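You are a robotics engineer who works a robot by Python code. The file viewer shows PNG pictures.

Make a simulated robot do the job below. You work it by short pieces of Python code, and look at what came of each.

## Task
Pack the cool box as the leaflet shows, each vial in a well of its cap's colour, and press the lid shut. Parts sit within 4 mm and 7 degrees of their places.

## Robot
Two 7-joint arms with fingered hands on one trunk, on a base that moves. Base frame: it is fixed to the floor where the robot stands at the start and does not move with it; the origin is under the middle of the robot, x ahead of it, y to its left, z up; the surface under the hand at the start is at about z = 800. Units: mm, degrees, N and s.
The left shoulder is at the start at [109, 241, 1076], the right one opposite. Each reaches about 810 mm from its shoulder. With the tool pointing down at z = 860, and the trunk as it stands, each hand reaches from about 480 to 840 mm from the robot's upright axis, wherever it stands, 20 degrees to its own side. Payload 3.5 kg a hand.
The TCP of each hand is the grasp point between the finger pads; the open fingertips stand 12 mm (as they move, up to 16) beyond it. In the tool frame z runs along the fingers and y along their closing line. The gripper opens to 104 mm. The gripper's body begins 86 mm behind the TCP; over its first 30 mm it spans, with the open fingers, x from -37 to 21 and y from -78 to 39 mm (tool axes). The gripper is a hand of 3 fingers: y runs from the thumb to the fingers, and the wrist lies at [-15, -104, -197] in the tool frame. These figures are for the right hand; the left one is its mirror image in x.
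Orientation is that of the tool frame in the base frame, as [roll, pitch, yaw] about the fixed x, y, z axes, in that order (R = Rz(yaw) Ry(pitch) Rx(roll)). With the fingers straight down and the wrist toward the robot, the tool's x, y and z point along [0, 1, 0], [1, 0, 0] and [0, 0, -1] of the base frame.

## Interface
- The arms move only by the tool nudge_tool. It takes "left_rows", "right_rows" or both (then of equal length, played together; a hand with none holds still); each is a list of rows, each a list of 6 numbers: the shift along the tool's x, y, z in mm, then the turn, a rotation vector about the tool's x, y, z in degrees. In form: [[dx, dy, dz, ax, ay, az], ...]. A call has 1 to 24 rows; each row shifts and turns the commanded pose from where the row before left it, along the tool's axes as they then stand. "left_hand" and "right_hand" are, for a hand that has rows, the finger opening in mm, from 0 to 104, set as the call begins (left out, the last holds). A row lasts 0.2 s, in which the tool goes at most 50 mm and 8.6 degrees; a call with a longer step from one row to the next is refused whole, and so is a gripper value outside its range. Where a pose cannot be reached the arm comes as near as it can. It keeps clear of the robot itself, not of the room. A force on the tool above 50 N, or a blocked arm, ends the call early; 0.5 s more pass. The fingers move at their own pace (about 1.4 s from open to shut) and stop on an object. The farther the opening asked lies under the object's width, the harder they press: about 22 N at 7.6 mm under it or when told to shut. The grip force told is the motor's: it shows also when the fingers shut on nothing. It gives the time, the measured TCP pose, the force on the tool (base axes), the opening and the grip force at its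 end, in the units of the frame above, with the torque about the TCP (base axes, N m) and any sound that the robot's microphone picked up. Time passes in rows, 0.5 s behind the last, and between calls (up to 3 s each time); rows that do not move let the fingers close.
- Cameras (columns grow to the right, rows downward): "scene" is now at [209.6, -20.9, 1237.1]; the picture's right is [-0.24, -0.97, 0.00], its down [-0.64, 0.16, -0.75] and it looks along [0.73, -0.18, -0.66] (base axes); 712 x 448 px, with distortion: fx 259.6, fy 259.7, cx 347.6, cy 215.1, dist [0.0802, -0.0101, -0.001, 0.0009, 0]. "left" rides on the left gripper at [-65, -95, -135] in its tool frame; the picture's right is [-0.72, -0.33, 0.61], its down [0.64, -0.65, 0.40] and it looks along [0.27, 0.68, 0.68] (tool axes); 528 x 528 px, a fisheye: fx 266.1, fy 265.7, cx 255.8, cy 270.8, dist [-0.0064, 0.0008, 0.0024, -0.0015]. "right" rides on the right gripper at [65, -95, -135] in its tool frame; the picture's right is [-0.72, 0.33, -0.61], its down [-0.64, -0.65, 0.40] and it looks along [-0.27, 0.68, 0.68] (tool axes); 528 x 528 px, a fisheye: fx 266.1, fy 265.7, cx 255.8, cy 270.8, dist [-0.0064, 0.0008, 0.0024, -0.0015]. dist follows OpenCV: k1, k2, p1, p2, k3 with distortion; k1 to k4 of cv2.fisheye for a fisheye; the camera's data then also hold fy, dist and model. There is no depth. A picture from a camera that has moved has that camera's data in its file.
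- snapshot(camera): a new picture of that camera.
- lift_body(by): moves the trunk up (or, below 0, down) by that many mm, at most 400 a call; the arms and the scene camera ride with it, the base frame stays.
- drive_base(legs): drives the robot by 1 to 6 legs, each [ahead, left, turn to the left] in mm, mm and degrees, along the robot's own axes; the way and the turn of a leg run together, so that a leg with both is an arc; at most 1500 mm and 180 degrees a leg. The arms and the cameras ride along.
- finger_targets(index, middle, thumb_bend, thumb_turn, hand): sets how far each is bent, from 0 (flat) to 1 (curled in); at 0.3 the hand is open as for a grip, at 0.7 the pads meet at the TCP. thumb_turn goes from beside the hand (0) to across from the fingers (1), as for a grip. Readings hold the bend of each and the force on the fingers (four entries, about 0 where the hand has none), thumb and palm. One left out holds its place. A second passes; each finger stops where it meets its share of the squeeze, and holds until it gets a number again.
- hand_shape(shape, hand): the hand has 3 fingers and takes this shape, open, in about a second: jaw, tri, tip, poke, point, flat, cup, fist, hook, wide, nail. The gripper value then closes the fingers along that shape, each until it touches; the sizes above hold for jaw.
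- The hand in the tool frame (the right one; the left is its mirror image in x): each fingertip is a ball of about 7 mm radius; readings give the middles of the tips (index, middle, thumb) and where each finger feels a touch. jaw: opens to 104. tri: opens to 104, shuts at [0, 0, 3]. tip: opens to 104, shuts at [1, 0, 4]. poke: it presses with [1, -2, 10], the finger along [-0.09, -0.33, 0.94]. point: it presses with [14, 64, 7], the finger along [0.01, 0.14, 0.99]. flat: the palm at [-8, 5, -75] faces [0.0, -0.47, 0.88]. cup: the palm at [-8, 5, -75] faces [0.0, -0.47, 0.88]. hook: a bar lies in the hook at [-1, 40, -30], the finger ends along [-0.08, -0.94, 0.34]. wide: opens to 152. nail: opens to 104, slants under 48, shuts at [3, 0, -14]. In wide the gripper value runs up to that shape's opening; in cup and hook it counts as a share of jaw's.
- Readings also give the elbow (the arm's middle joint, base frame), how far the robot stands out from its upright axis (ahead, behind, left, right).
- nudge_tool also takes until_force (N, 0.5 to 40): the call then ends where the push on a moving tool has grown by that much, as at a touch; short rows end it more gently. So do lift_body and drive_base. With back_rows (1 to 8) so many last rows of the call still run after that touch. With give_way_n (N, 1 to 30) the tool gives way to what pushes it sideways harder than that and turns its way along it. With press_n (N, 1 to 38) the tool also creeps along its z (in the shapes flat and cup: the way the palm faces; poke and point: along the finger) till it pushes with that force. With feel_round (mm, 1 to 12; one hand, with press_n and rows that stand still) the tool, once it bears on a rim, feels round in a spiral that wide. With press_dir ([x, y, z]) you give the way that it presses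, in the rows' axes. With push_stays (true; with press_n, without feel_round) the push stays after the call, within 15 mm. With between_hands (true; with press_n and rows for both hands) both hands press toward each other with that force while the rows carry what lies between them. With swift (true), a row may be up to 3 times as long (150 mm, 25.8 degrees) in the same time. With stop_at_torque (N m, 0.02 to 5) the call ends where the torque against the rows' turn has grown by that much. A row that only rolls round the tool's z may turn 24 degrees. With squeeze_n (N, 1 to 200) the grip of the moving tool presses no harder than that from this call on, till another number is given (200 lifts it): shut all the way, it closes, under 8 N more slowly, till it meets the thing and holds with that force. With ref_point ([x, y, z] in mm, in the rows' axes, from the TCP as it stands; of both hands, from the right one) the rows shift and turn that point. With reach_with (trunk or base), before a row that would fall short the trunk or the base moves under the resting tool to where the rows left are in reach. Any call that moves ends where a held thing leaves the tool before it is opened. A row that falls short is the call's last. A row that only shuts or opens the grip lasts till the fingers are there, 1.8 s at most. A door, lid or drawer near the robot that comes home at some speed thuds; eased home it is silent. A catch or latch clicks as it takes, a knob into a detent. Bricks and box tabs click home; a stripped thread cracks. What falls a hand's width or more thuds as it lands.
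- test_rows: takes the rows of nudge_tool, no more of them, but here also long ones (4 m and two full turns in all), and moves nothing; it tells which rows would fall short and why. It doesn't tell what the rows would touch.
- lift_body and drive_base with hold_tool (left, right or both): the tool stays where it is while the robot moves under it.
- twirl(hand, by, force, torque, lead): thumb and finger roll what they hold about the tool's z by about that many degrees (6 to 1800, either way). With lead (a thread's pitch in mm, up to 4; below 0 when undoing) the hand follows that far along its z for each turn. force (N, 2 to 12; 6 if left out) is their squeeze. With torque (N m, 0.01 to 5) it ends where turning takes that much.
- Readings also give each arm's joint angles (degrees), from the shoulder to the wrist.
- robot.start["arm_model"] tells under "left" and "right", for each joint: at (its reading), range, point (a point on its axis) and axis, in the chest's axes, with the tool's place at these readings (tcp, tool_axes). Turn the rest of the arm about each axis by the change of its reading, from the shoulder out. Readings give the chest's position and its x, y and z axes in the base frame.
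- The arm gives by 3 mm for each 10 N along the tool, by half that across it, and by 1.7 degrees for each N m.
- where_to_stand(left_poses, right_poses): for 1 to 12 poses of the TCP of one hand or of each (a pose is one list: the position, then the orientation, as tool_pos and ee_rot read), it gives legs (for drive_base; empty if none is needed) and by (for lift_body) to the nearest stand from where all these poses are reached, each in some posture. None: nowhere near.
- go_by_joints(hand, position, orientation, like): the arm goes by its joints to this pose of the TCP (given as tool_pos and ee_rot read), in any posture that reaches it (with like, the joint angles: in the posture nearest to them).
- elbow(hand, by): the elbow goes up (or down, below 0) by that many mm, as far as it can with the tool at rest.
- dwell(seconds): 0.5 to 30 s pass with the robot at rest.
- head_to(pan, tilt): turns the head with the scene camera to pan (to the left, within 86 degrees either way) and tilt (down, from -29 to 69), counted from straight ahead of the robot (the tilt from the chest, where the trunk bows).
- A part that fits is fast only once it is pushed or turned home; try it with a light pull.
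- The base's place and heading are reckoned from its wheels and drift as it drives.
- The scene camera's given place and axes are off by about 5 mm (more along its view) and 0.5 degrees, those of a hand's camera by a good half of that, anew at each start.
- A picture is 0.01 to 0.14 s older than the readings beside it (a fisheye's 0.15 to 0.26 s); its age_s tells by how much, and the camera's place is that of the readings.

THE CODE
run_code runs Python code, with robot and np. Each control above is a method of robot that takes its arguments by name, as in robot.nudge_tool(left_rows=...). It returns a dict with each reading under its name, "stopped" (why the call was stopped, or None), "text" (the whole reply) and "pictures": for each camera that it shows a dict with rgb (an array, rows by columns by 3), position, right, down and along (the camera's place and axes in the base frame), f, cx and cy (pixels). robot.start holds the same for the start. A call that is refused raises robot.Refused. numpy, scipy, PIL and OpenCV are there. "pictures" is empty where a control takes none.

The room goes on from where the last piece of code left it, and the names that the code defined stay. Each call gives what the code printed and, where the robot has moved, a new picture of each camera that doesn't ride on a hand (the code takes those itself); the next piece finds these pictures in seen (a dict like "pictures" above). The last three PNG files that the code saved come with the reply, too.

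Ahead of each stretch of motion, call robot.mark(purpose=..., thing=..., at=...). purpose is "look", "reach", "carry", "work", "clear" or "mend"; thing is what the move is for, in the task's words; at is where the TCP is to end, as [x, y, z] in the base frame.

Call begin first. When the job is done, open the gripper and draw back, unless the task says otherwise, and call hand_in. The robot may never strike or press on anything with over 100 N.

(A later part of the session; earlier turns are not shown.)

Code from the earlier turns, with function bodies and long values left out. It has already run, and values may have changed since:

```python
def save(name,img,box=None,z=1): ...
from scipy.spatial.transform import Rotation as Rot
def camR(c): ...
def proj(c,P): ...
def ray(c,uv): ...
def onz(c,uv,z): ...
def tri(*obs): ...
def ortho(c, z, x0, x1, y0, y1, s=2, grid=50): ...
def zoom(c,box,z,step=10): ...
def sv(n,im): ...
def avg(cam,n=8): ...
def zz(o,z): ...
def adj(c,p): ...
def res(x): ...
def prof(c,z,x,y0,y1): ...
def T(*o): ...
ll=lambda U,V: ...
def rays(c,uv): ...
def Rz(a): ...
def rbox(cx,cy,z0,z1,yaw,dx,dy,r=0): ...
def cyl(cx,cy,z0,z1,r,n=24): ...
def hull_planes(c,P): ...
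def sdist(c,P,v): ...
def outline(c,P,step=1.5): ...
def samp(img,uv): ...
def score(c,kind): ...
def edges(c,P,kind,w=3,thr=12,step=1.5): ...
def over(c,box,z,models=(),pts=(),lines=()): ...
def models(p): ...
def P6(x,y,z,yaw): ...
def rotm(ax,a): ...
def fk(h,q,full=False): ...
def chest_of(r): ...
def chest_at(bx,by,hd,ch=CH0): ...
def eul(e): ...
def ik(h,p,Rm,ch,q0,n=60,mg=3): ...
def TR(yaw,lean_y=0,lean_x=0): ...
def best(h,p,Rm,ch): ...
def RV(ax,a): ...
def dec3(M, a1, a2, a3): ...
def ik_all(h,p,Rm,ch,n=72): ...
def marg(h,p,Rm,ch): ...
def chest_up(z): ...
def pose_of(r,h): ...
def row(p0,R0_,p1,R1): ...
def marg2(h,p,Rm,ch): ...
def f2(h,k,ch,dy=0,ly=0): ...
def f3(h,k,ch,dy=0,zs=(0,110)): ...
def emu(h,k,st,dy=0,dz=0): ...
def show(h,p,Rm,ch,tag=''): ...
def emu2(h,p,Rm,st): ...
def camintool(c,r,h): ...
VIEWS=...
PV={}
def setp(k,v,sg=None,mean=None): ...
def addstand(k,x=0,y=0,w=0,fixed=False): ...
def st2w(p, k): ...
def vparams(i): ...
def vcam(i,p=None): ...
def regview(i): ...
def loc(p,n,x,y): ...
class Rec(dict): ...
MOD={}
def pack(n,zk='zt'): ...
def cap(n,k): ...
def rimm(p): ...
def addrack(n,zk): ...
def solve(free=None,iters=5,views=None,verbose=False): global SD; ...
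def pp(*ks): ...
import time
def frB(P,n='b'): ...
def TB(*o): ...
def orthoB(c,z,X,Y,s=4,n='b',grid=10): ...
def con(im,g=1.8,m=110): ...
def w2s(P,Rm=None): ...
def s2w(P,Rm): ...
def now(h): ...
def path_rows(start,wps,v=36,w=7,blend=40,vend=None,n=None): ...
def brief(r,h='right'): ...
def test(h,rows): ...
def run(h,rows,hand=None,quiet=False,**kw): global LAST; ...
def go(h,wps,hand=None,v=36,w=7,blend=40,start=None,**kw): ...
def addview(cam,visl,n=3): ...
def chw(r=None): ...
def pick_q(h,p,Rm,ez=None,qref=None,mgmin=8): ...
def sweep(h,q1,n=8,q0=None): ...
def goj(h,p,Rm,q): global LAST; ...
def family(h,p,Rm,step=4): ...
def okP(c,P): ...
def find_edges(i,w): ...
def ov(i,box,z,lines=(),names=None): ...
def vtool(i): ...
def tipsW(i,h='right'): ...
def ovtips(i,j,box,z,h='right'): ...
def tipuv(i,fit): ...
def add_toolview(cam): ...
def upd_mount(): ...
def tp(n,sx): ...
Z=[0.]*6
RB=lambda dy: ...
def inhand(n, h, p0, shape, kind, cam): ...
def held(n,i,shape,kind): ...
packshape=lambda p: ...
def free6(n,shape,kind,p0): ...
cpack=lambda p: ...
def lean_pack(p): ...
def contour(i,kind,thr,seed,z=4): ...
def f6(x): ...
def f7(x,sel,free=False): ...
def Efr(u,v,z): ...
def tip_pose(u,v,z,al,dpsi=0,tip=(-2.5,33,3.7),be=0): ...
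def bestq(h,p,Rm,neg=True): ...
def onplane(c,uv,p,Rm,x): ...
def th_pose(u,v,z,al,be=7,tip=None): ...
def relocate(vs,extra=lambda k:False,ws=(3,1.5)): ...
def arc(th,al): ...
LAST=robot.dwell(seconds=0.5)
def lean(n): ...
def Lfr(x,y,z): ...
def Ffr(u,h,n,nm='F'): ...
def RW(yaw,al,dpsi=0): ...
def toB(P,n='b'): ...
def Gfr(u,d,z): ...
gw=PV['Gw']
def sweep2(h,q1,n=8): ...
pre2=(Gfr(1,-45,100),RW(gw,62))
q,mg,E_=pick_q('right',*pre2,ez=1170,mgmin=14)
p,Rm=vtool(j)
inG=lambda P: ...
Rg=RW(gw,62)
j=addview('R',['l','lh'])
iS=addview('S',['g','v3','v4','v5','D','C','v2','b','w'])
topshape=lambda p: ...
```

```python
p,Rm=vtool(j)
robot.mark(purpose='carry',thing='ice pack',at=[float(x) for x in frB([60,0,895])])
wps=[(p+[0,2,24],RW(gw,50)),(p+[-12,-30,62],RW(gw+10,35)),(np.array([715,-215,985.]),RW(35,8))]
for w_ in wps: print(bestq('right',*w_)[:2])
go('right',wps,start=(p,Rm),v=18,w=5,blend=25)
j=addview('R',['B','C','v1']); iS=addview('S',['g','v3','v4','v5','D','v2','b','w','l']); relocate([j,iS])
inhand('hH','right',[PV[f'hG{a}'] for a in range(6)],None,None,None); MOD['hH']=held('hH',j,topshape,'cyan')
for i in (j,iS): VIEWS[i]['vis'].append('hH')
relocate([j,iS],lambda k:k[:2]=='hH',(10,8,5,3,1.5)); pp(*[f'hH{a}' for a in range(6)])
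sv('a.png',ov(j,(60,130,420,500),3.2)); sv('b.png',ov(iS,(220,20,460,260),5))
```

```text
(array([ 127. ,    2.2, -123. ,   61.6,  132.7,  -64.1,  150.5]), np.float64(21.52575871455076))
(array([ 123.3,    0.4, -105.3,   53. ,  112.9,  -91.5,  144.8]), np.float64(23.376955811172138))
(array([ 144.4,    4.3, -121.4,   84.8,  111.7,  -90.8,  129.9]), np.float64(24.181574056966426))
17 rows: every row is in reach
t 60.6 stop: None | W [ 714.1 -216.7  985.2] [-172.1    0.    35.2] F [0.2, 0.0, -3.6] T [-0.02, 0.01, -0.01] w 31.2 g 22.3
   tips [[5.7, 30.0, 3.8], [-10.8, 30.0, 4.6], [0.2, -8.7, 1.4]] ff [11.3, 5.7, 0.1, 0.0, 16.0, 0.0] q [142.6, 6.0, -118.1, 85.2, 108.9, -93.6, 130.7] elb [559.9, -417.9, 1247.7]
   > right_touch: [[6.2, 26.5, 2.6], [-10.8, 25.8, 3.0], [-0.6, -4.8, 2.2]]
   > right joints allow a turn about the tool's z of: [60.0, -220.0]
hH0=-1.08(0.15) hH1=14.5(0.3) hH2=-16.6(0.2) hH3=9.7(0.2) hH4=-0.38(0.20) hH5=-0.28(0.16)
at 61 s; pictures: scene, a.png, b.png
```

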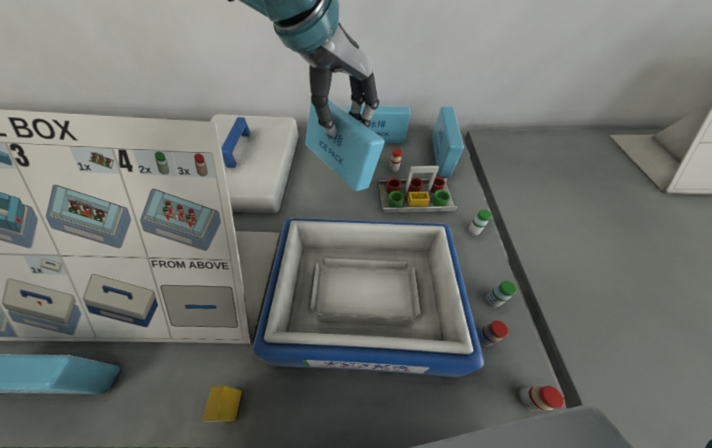

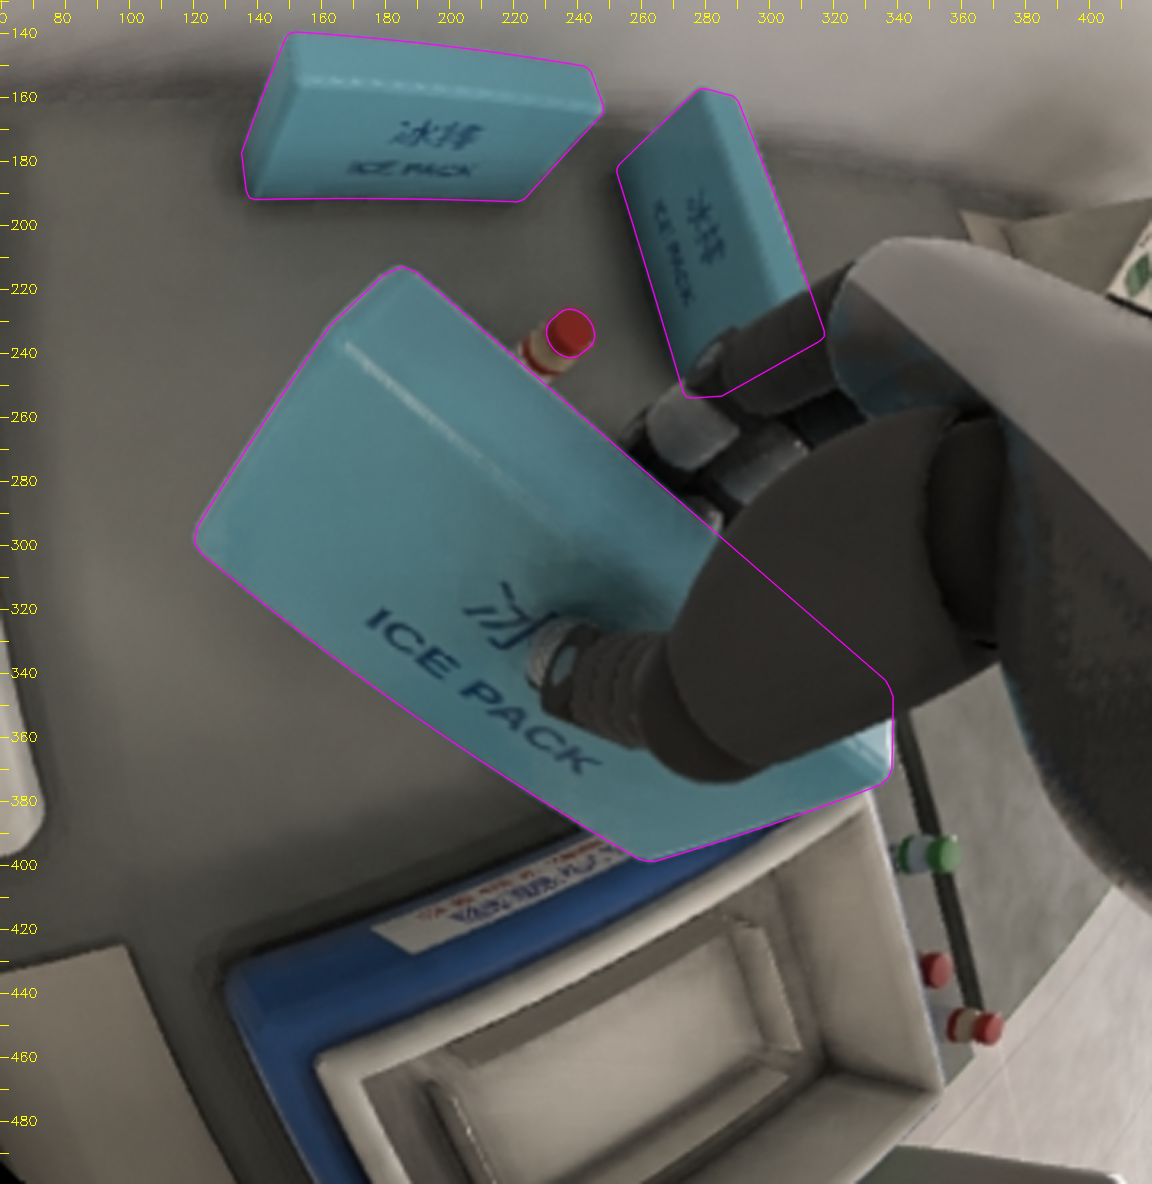

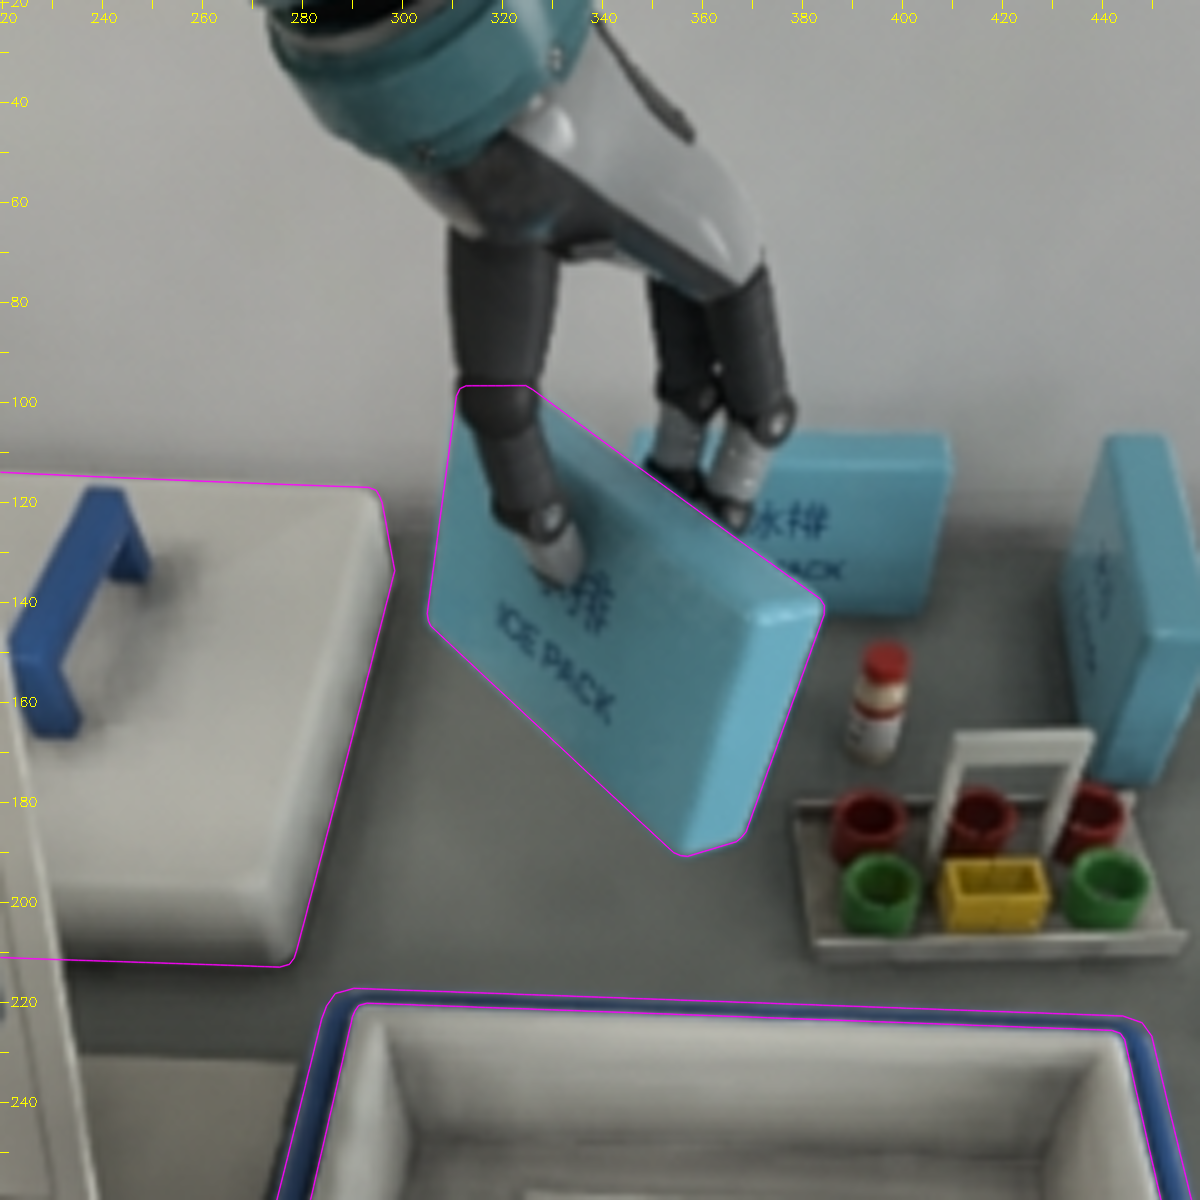

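```python
VIEWS[j]['vis']+=['b','w']; find_edges(j,2)
t=time.time(); print(solve(iters=3),time.time()-t)
pp('zt','pL','pT','pH','pr','bx','by','bw','wH','wX','wY','bX','bY','bH','bH2','R0','R1','R2','R3','R4','R5','S0','S1','S2',*[f'hH{a}' for a in range(6)])
def tool_for(n,P,Ro):
    Rh=Rot.from_rotvec(np.radians([PV[f'{n}{a}'] for a in (3,4,5)])).as_matrix(); Rm=Ro@Rh.T
    return np.array(P)-Rm@[PV[f'{n}{a}'] for a in range(3)],Rm
for nm,xy,yaws in (('far',(61,0),(90,270)),('left',(0,94),(180,)),('right',(0,-94),(0,180))):
    for yw in yaws:
        for z in (990,916):
            p,Rm=tool_for('hH',frB([*xy,z]),RB(yw)); b=bestq('right',p,Rm); print(nm,yw,z,b and (np.round(b[0]),int(b[1]),np.round(b[2]),int(b[3])))
close=[i for i,v in enumerate(VIEWS) if v['cam']=='R' and 'r' in v and 17<v['r']['clock']<18.5][0]
ims=[con(orthoB(vcam(i),z,95,125,3)) for z in (823,843) for i in (close,j)]
sv('a.png',np.vstack([np.hstack(ims[:2]),np.hstack(ims[2:])]))
ims=[con(orthoB(vcam(i),z,95,125,3)) for z in (823,843) for i in (iS,5)]
sv('b.png',np.vstack([np.hstack(ims[:2]),np.hstack(ims[2:])]))
ims=[con(orthoB(vcam(i),z,95,130,3)) for z in (887,) for i in (iS,5,close,j)]
sv('c.png',np.vstack([np.hstack(ims[:2]),np.hstack(ims[2:])]))
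```

```text
0.12252138901632534 10.36548900604248
zt=800.0(0.2) pL=149.4(0.2) pT=30.0(0.1) pH=84.4(0.1) pr=4.66(0.14) bx=520.9(0.2) by=-250.7(0.2) bw=-4.75(0.03) wH=88.6(0.2) wX=174.8(0.2) wY=242.0(0.2) bX=202.5(0.2) bY=269.9(0.3) bH=82.2(0.2) bH2=79.3(0.2) R0=1.83(0.19) R1=1.55(0.17) R2=9.6(0.3) R3=0.02(0.03) R4=0.08(0.02) R5=-0.13(0.03) S0=2.35(0.34) S1=1.28(0.31) S2=-1.01(0.44) hH0=-1.06(0.22) hH1=14.3(0.3) hH2=-16.2(0.4) hH3=9.8(0.2) hH4=-0.41(0.21) hH5=-0.19(0.17)
far 90 990 (array([ 144.,   19., -100.,  143.,   83.,  -96.,  135.]), 1, array([ 555., -485., 1258.]), 240)
far 90 916 None
far 270 990 (array([ 121.,   24., -100.,   85.,  150., -100., -102.]), 13, array([ 606., -504., 1150.]), 465)
far 270 916 (array([ 114.,   24., -103.,   87.,  144.,  -94., -106.]), 19, array([ 613., -504., 1113.]), 459)
left 180 990 (array([ 133.,   39., -101.,  136.,   89.,  -36.,   31.]), 8, array([ 567., -580., 1190.]), 271)
left 180 916 (array([ 117.,   38., -102.,  138.,   66.,  -39.,   38.]), 5, array([ 591., -575., 1121.]), 261)
right 0 990 (array([ 147.,   11., -111.,  122.,  137., -106., -162.]), 8, array([ 550., -446., 1267.]), 331)
right 0 916 (array([ 137.,    7., -117.,  124.,  128.,  -98., -157.]), 15, array([ 578., -423., 1224.]), 323)
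right 180 990 None
right 180 916 None
at 61 s; pictures: a.png, b.png, c.png
```

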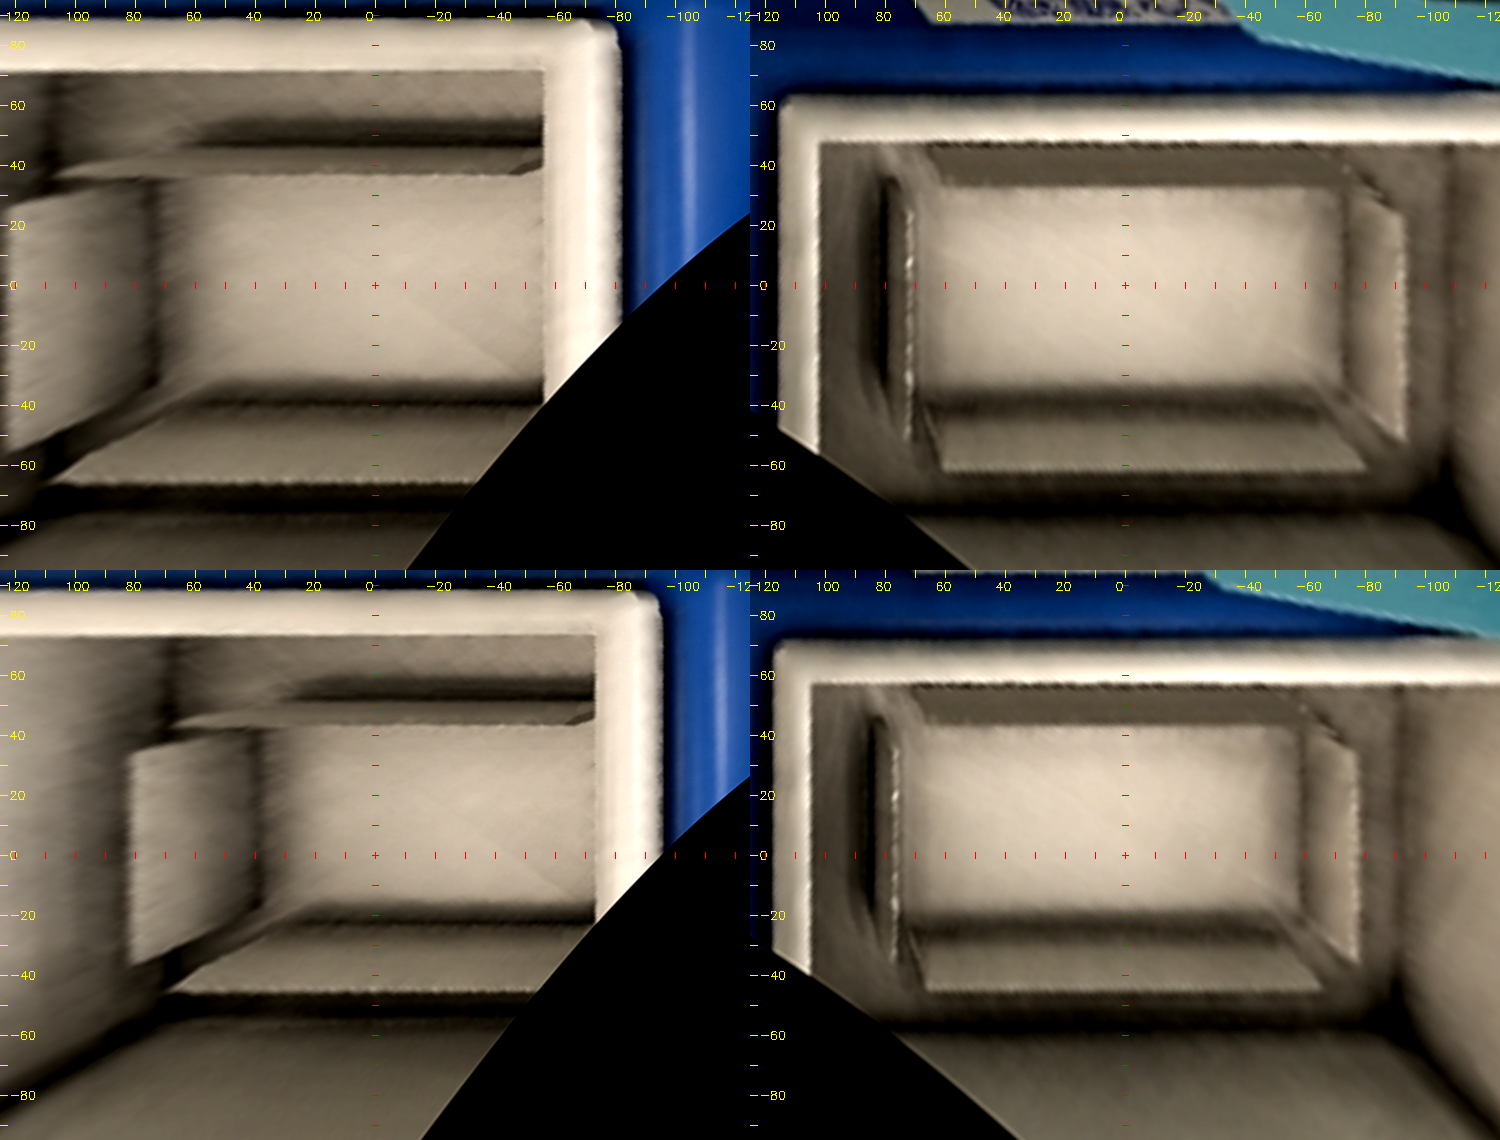

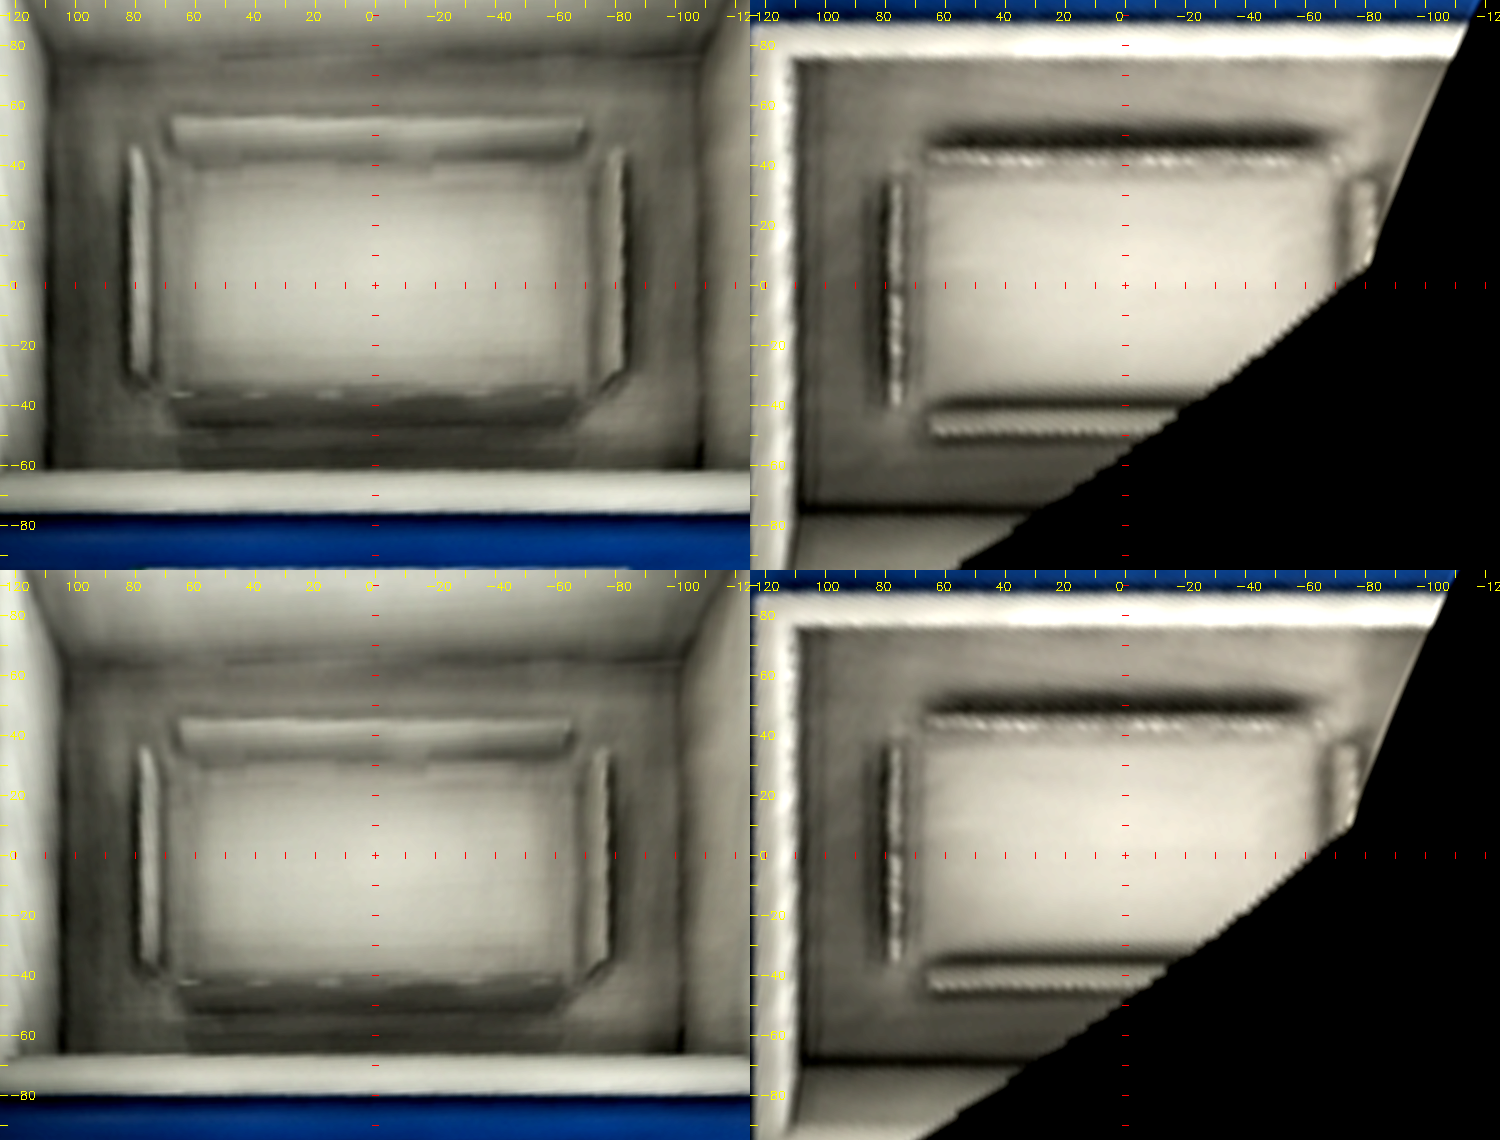

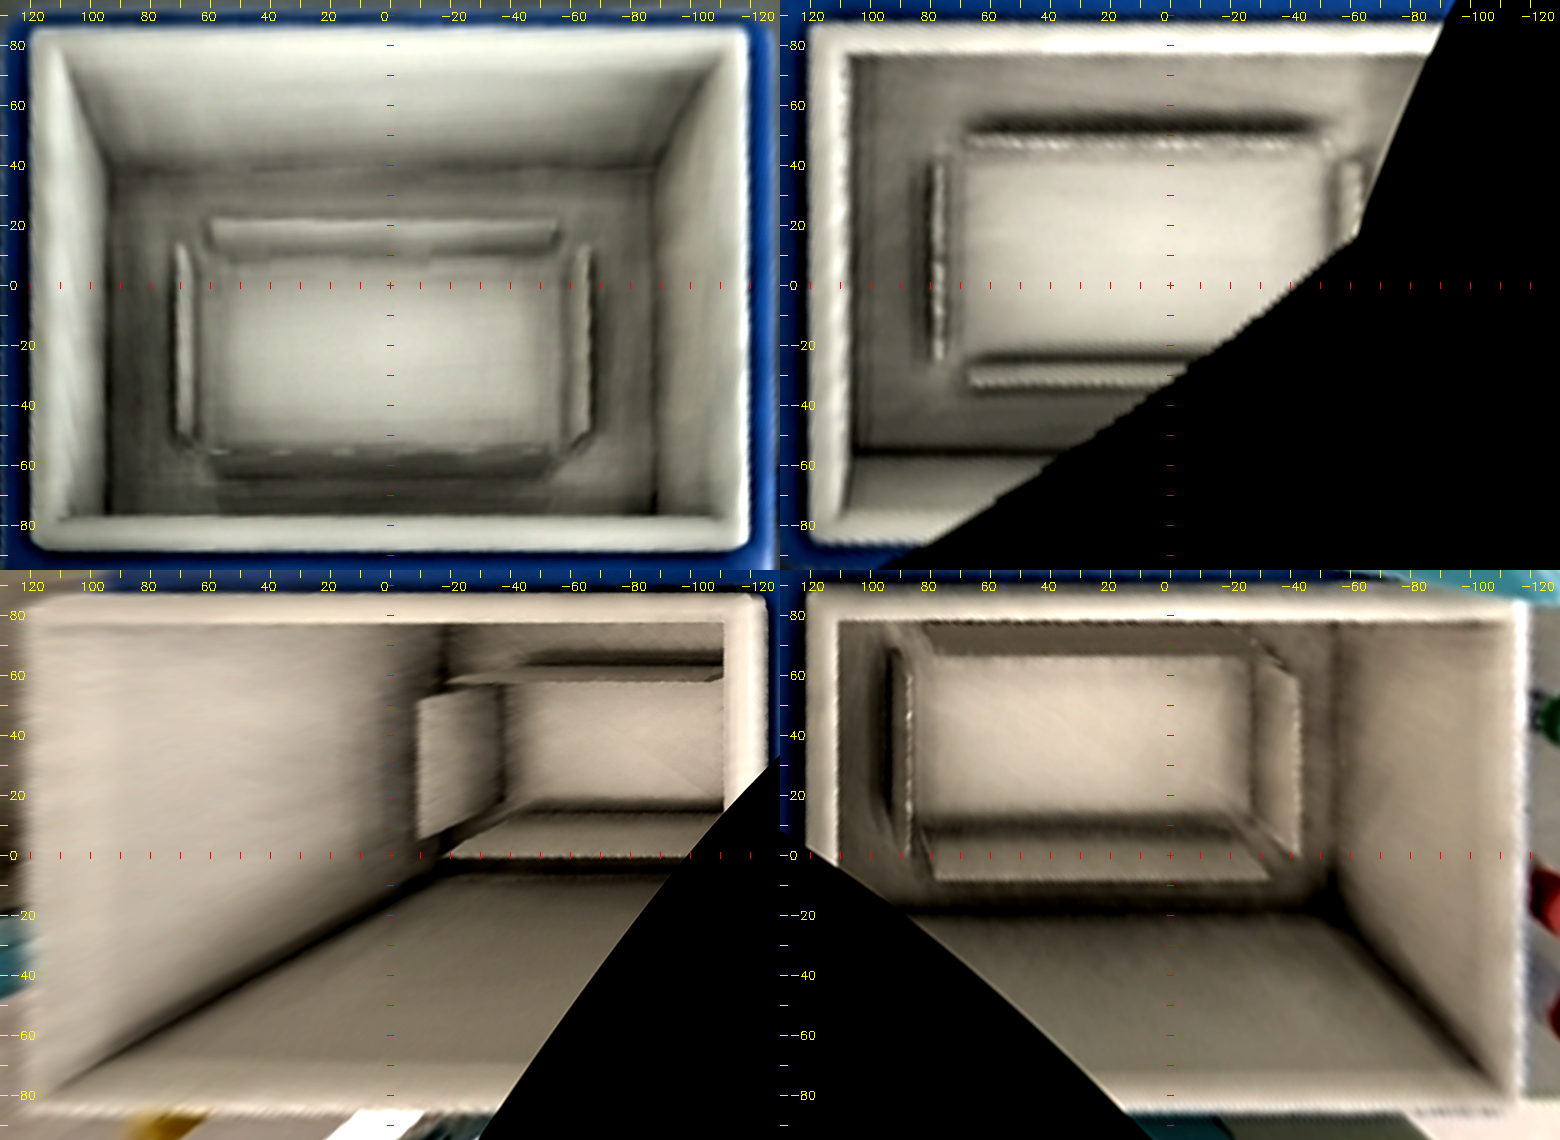

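```python
ZF=822.3
p,Rm=vtool(j)
hov=tool_for('hH',frB([0,91,ZF+PV['pH']+66+10]),RB(180))
robot.mark(purpose='carry',thing='ice pack',at=[float(x) for x in tool_for('hH',frB([0,94.5,914]),RB(180))[0]])
wps=[tool_for('hH',[665,-215,1008],TR(95)),tool_for('hH',frB([35,68,1003]),RB(170)),hov]
for w_ in wps: print(bestq('right',*w_)[:2])
rows=path_rows((p,Rm),wps,v=30,w=8,blend=[50,25]); print(len(rows)); test('right',rows[:24])
```

```text
(array([ 137. ,   24.5, -100.4,  127.8,   70.6,  -88.6,  109. ]), np.float64(16.227566765581912))
(array([-44.6, 135. ,  78.7, 136.8,  87.5, -40.5,  36.1]), np.float64(7.19321381620324))
(array([ 131.6,   39.2, -101.4,  136.7,   86.5,  -36.2,   31.5]), np.float64(7.267750309878011))
21
21 rows: every row is in reach
at 61 s; pictures: scene
```

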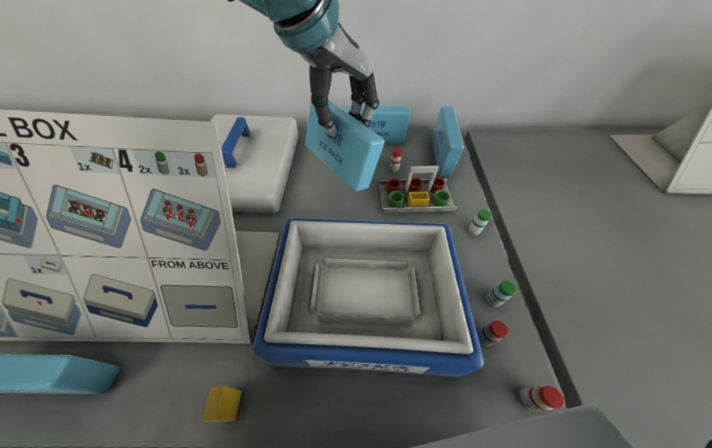

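```python
run('right',rows)
def heldpose(n,i):
    p,Rm=vtool(i); return p+Rm@[PV[f'{n}{a}'] for a in range(3)],Rm@Rot.from_rotvec(np.radians([PV[f'{n}{a}'] for a in (3,4,5)])).as_matrix()
def look_held(n,prev,shape,kind,visR,visS,ws=(6,4,2,1.5),extra=lambda k:False,cam='R',inS=True):
    global j,iS
    j=addview(cam,visR); iS=addview('S',visS)
    inhand(n,'right',[PV[f'{prev}{a}'] for a in range(6)] if isinstance(prev,str) else prev,None,None,None); MOD[n]=held(n,j,shape,kind)
    VIEWS[j]['vis'].append(n)
    if inS: VIEWS[iS]['vis'].append(n)
    e=relocate([j,iS],lambda k:k[:-1]==n or extra(k),ws); pp(*[f'{n}{a}' for a in range(6)]); return e
def report(n,yaw,depth):
    P,Ro=heldpose(n,j); print('top',toB(P),'bottom',toB(P+Ro@[0,0,depth]),'rot',np.degrees(Rot.from_matrix(Rz(-PV['bw'])@Ro@RB(yaw).T@Rz(PV['bw'])).as_rotvec()))
look_held('hI','hH',topshape,'cyan',['b','w','l','g'],['b','w','g','v2','v3','v4','v5','D','B','C'])
report('hI',180,PV['pH'])
sv('a.png',ov(j,(20,130,420,528),3)); sv('b.png',ov(iS,(220,100,500,400),4))
```

```text
t 65.2 stop: None | W [ 526.8 -171.8  965.4] [170.7  -0.2 174.7] F [0.3, -0.5, -3.0] T [-0.03, 0.01, 0.0] w 31.6 g 22.6
   tips [[6.3, 29.7, 2.9], [-10.8, 30.0, 4.6], [-0.3, -9.7, 2.0]] ff [11.5, 5.1, 0.1, 0.1, 16.5, 0.0] q [139.2, 37.2, -110.2, 136.4, 87.6, -29.2, 32.3] elb [552.6, -577.6, 1216.2]
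   > right_touch: [[5.7, 25.2, 2.5], [-10.9, 25.5, 2.7], [-0.2, -6.4, 1.6]]
   > right joints allow a turn about the tool's z of: [0.0, 0.0]
hI0=-1.25(0.14) hI1=12.4(0.2) hI2=-16.4(0.2) hI3=8.1(0.2) hI4=0.96(0.17) hI5=-1.14(0.11)
top [  1.3  87.7 983.8] bottom [ -0.3  89.4 899.5] rot [1.2 1.1 0.7]
at 65 s; pictures: scene, a.png, b.png
```

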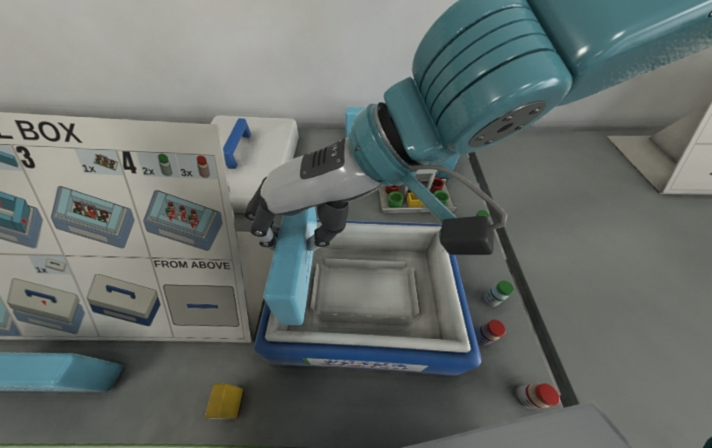

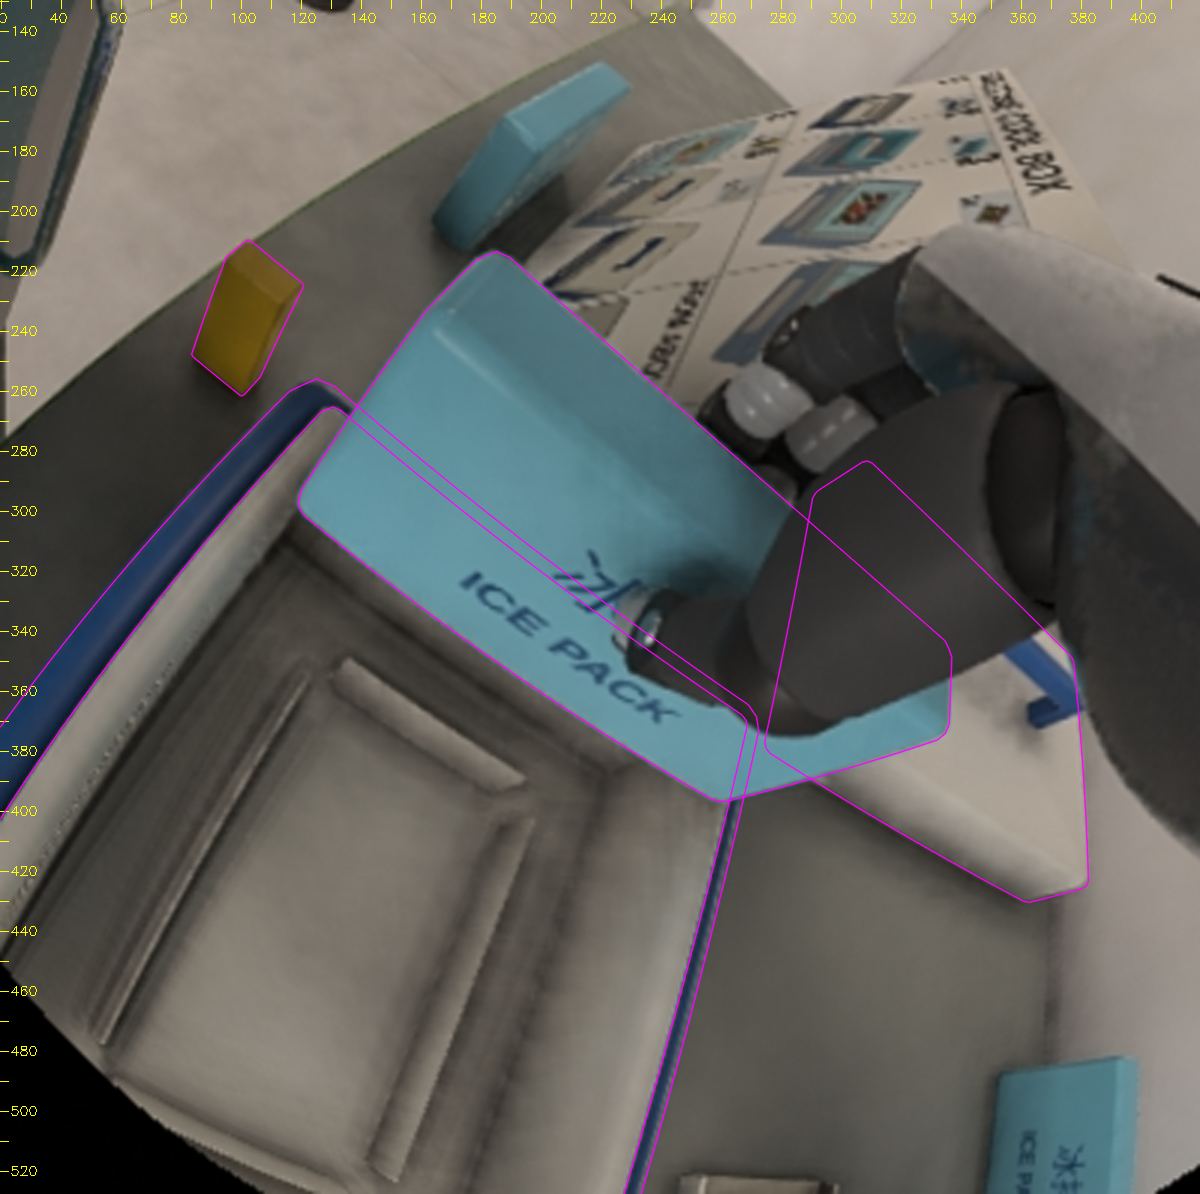

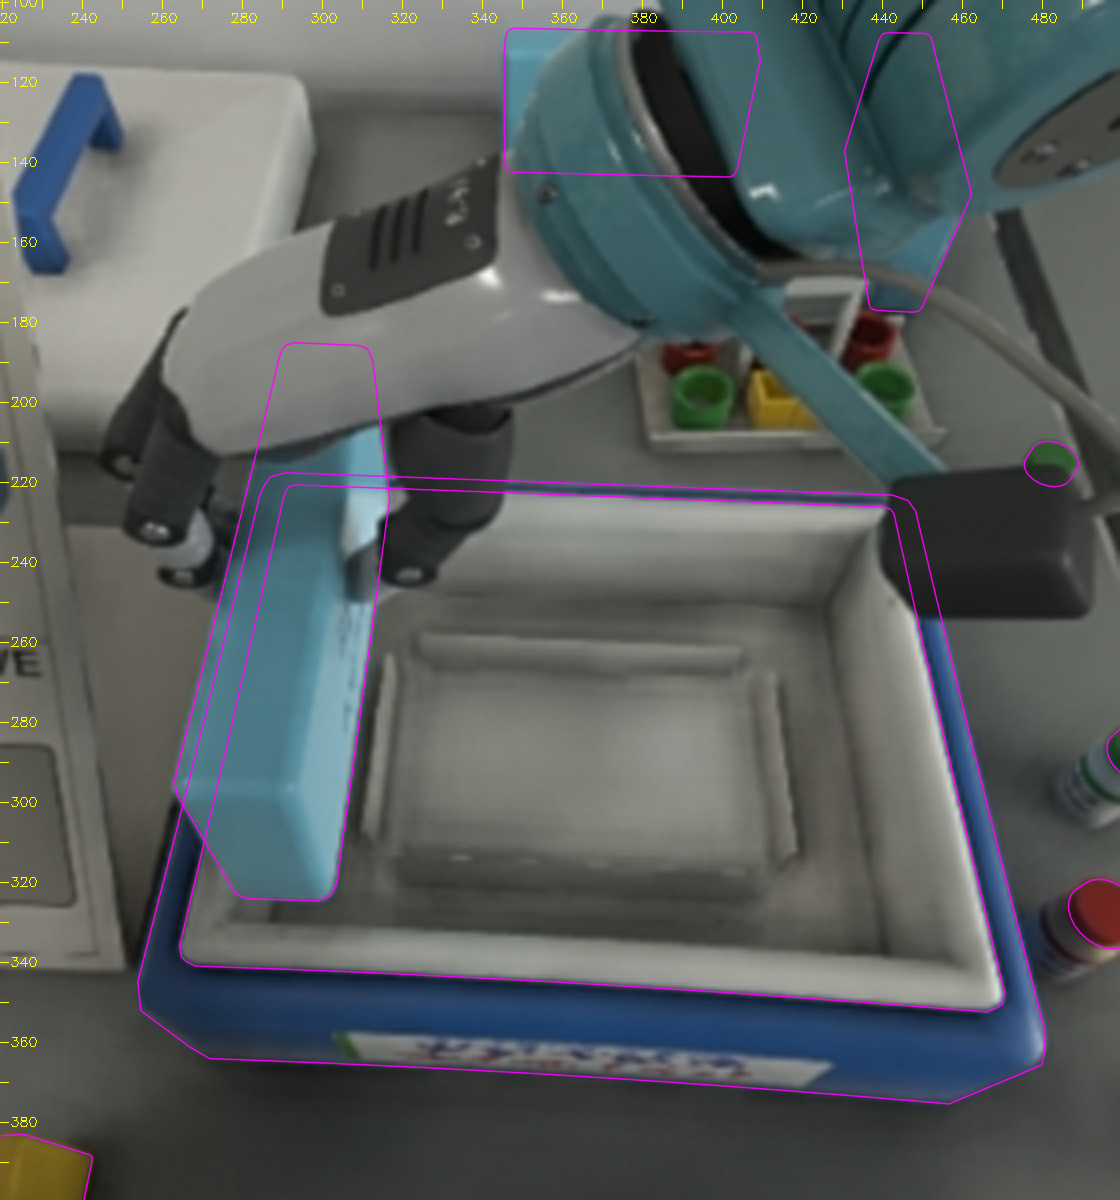

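```python
VIEWS[iS]['vis']=[n for n in VIEWS[iS]['vis'] if n not in('B','C','v2')]; find_edges(iS,1.5)
H=PV['pH']
w1=tool_for('hI',frB([0,92,893+H]),RB(180)); w2=tool_for('hI',frB([0,93,875+H]),RB(180)); w3=tool_for('hI',frB([0,94.2,851+H]),RB(180))
go('right',[w1,w2,w3],start=vtool(j),v=6,w=2,blend=4,until_force=5)
look_held('hJ','hI',topshape,'cyan',['b','w','l','g'],['b','w','g','v3','v4','v5','D'],ws=(3,2,1.5))
report('hJ',180,H)
sv('a.png',ov(j,(20,130,420,528),3))
```

```text
11 rows: every row is in reach
t 67.8 stop: None | W [ 525.5 -166.1  916. ] [171.4   0.4 174.2] F [-0.3, -1.8, -2.4] T [-0.06, -0.01, -0.01] w 31.2 g 22.3
   tips [[6.3, 29.7, 2.9], [-10.8, 30.0, 4.6], [-0.6, -11.1, 1.9]] ff [10.9, 5.0, 0.0, 0.1, 16.8, 0.0] q [132.2, 33.6, -112.6, 137.7, 67.5, -30.6, 46.3] elb [580.3, -557.9, 1190.7]
   > right_touch: [[5.7, 23.7, 3.2], [-11.9, 25.4, 3.2], [-0.5, -6.3, 1.5]]
   > right joints allow a turn about the tool's z of: [20.0, 0.0]
hJ0=-0.99(0.14) hJ1=12.0(0.3) hJ2=-16.5(0.2) hJ3=8.5(0.2) hJ4=0.56(0.20) hJ5=-1.39(0.14)
top [ -1.7  94.6 934.5] bottom [ -1.6  94.9 850.2] rot [ 0.2 -0.   0.4]
at 68 s; pictures: scene, a.png
```

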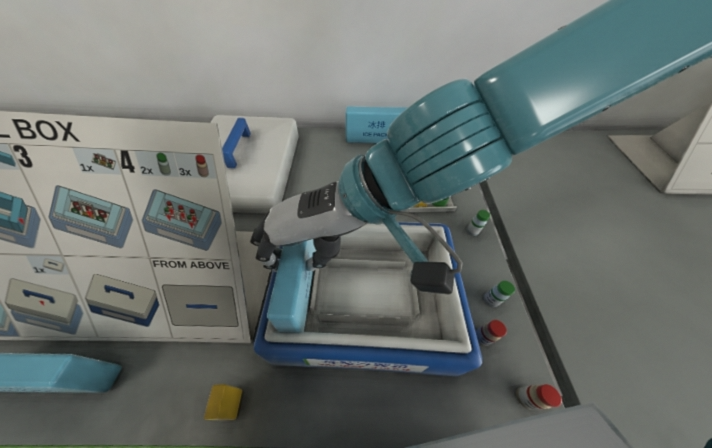

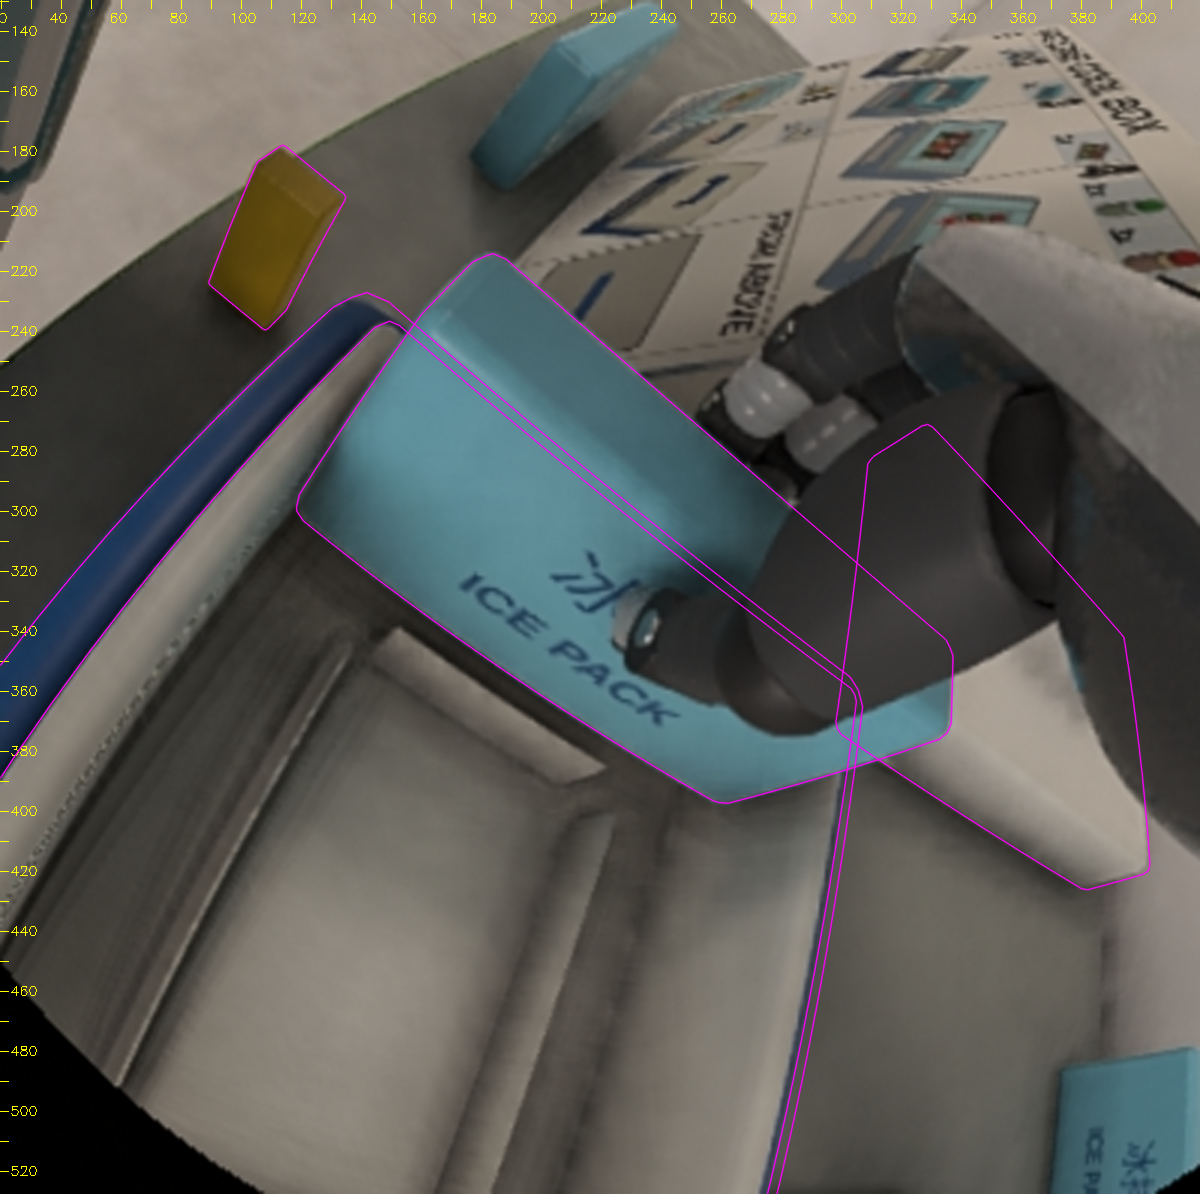

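```python
w3=tool_for('hJ',frB([-0.5,94.6,830.5+H]),RB(180))
go('right',[w3],start=vtool(j),v=5,w=2,until_force=5)
p,Rm=now('right'); print([np.round(toB(p+Rm@t),1) for t in np.array(LAST['right_fingertips'])])
```

```text
6 rows: every row is in reach
t 69.5 stop: None | W [ 527.  -164.8  896.7] [171.4   0.4 174.2] F [-0.1, -0.6, -3.0] T [-0.05, 0.0, -0.01] w 31.2 g 21.9
   tips [[6.3, 29.7, 2.9], [-10.8, 30.0, 4.6], [-0.6, -11.1, 1.9]] ff [10.9, 5.8, 0.0, 0.0, 16.7, 0.0] q [127.7, 33.7, -113.0, 137.8, 61.2, -31.8, 48.5] elb [585.2, -554.2, 1170.2]
   > right_touch: [[5.6, 24.0, 2.8], [-10.1, 25.7, 4.3], [0.2, -5.4, 1.9]]
   > right joints allow a turn about the tool's z of: [20.0, -10.0]
[array([ -6.8, 116. , 898.2]), array([ 10.3, 116.3, 896.7]), array([ -0.6,  75.4, 893.2])]
at 69 s; pictures: scene
```

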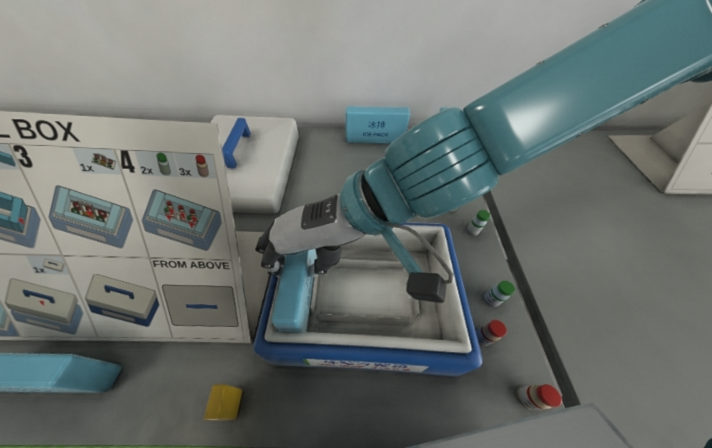

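```python
robot.mark(purpose='clear',thing='ice pack',at=[float(x) for x in p+[0,0,55]])
run('right',[Z],hand=54,quiet=True)
p,Rm=now('right')
go('right',[(p+[4,2,52],Rm)],v=24)
def inbox(n,x,y,w):
    for k,v,sg in (('x',x,5),('y',y,5),('z',ZF,10),('w',w,3),('a',0,3),('b',0,3)): setp(n+k,v,sg)
    MOD[n]=(lambda p:(rbox(0,0,0,p['pH'],0,p['pL'],p['pT'],p['pr'])@Rot.from_euler('xyz',[p[n+'a'],p[n+'b'],p[n+'w']],degrees=True).as_matrix().T+[p[n+'x'],p[n+'y'],p[n+'z']])@Rz(p['bw']).T+[p['bx'],p['by'],0],'cyan')
inbox('PL',0,94.5,0)
j=addview('R',['b','w','l','g','PL']); iS=addview('S',['b','w','g','v3','v4','v5','D','PL'])
relocate([j,iS],lambda k:k[:2]=='PL',(5,3,1.5)); pp(*['PL'+k for k in 'xyzwab'])
c=vcam(3); print([onz(c,u,800) for u in ((320,125),(420,128),(520,130))]); pp('Bx','By','Bw','Cx','Cy','Cw')
sv('a.png',ov(j,(20,130,420,528),3))
```

```text
5 rows: every row is in reach
t 72.3 stop: None | W [ 529.9 -164.3  949.7] [171.8   0.4 173.9] F [0.7, -0.4, -0.2] T [-0.01, 0.0, 0.02] w 54.1 g 0.0
   tips [[6.0, 34.1, 3.6], [-11.0, 33.1, 4.1], [0.7, -34.8, 2.9]] ff [0.0, 0.0, 0.1, 0.1, 0.0, 0.0] q [138.4, 33.9, -111.8, 135.7, 80.7, -29.3, 38.7] elb [563.3, -560.8, 1216.2]
   > right joints allow a turn about the tool's z of: [180.0, 0.0]
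PLx=-0.08(0.38) PLy=95.0(0.3) PLz=824.5(0.4) PLw=-0.19(0.18) PLa=1.08(0.25) PLb=-0.24(0.30)
[array([1007.6, -166.7,  800. ]), array([ 980.8, -438.1,  800. ]), array([ 952.6, -689.2,  800. ])]
Bx=936.5(0.0) By=-310.5(0.0) Bw=85.3(0.0) Cx=864.0(0.0) Cy=-462.2(0.0) Cw=-7.1(0.0)
at 72 s; pictures: scene, a.png
```

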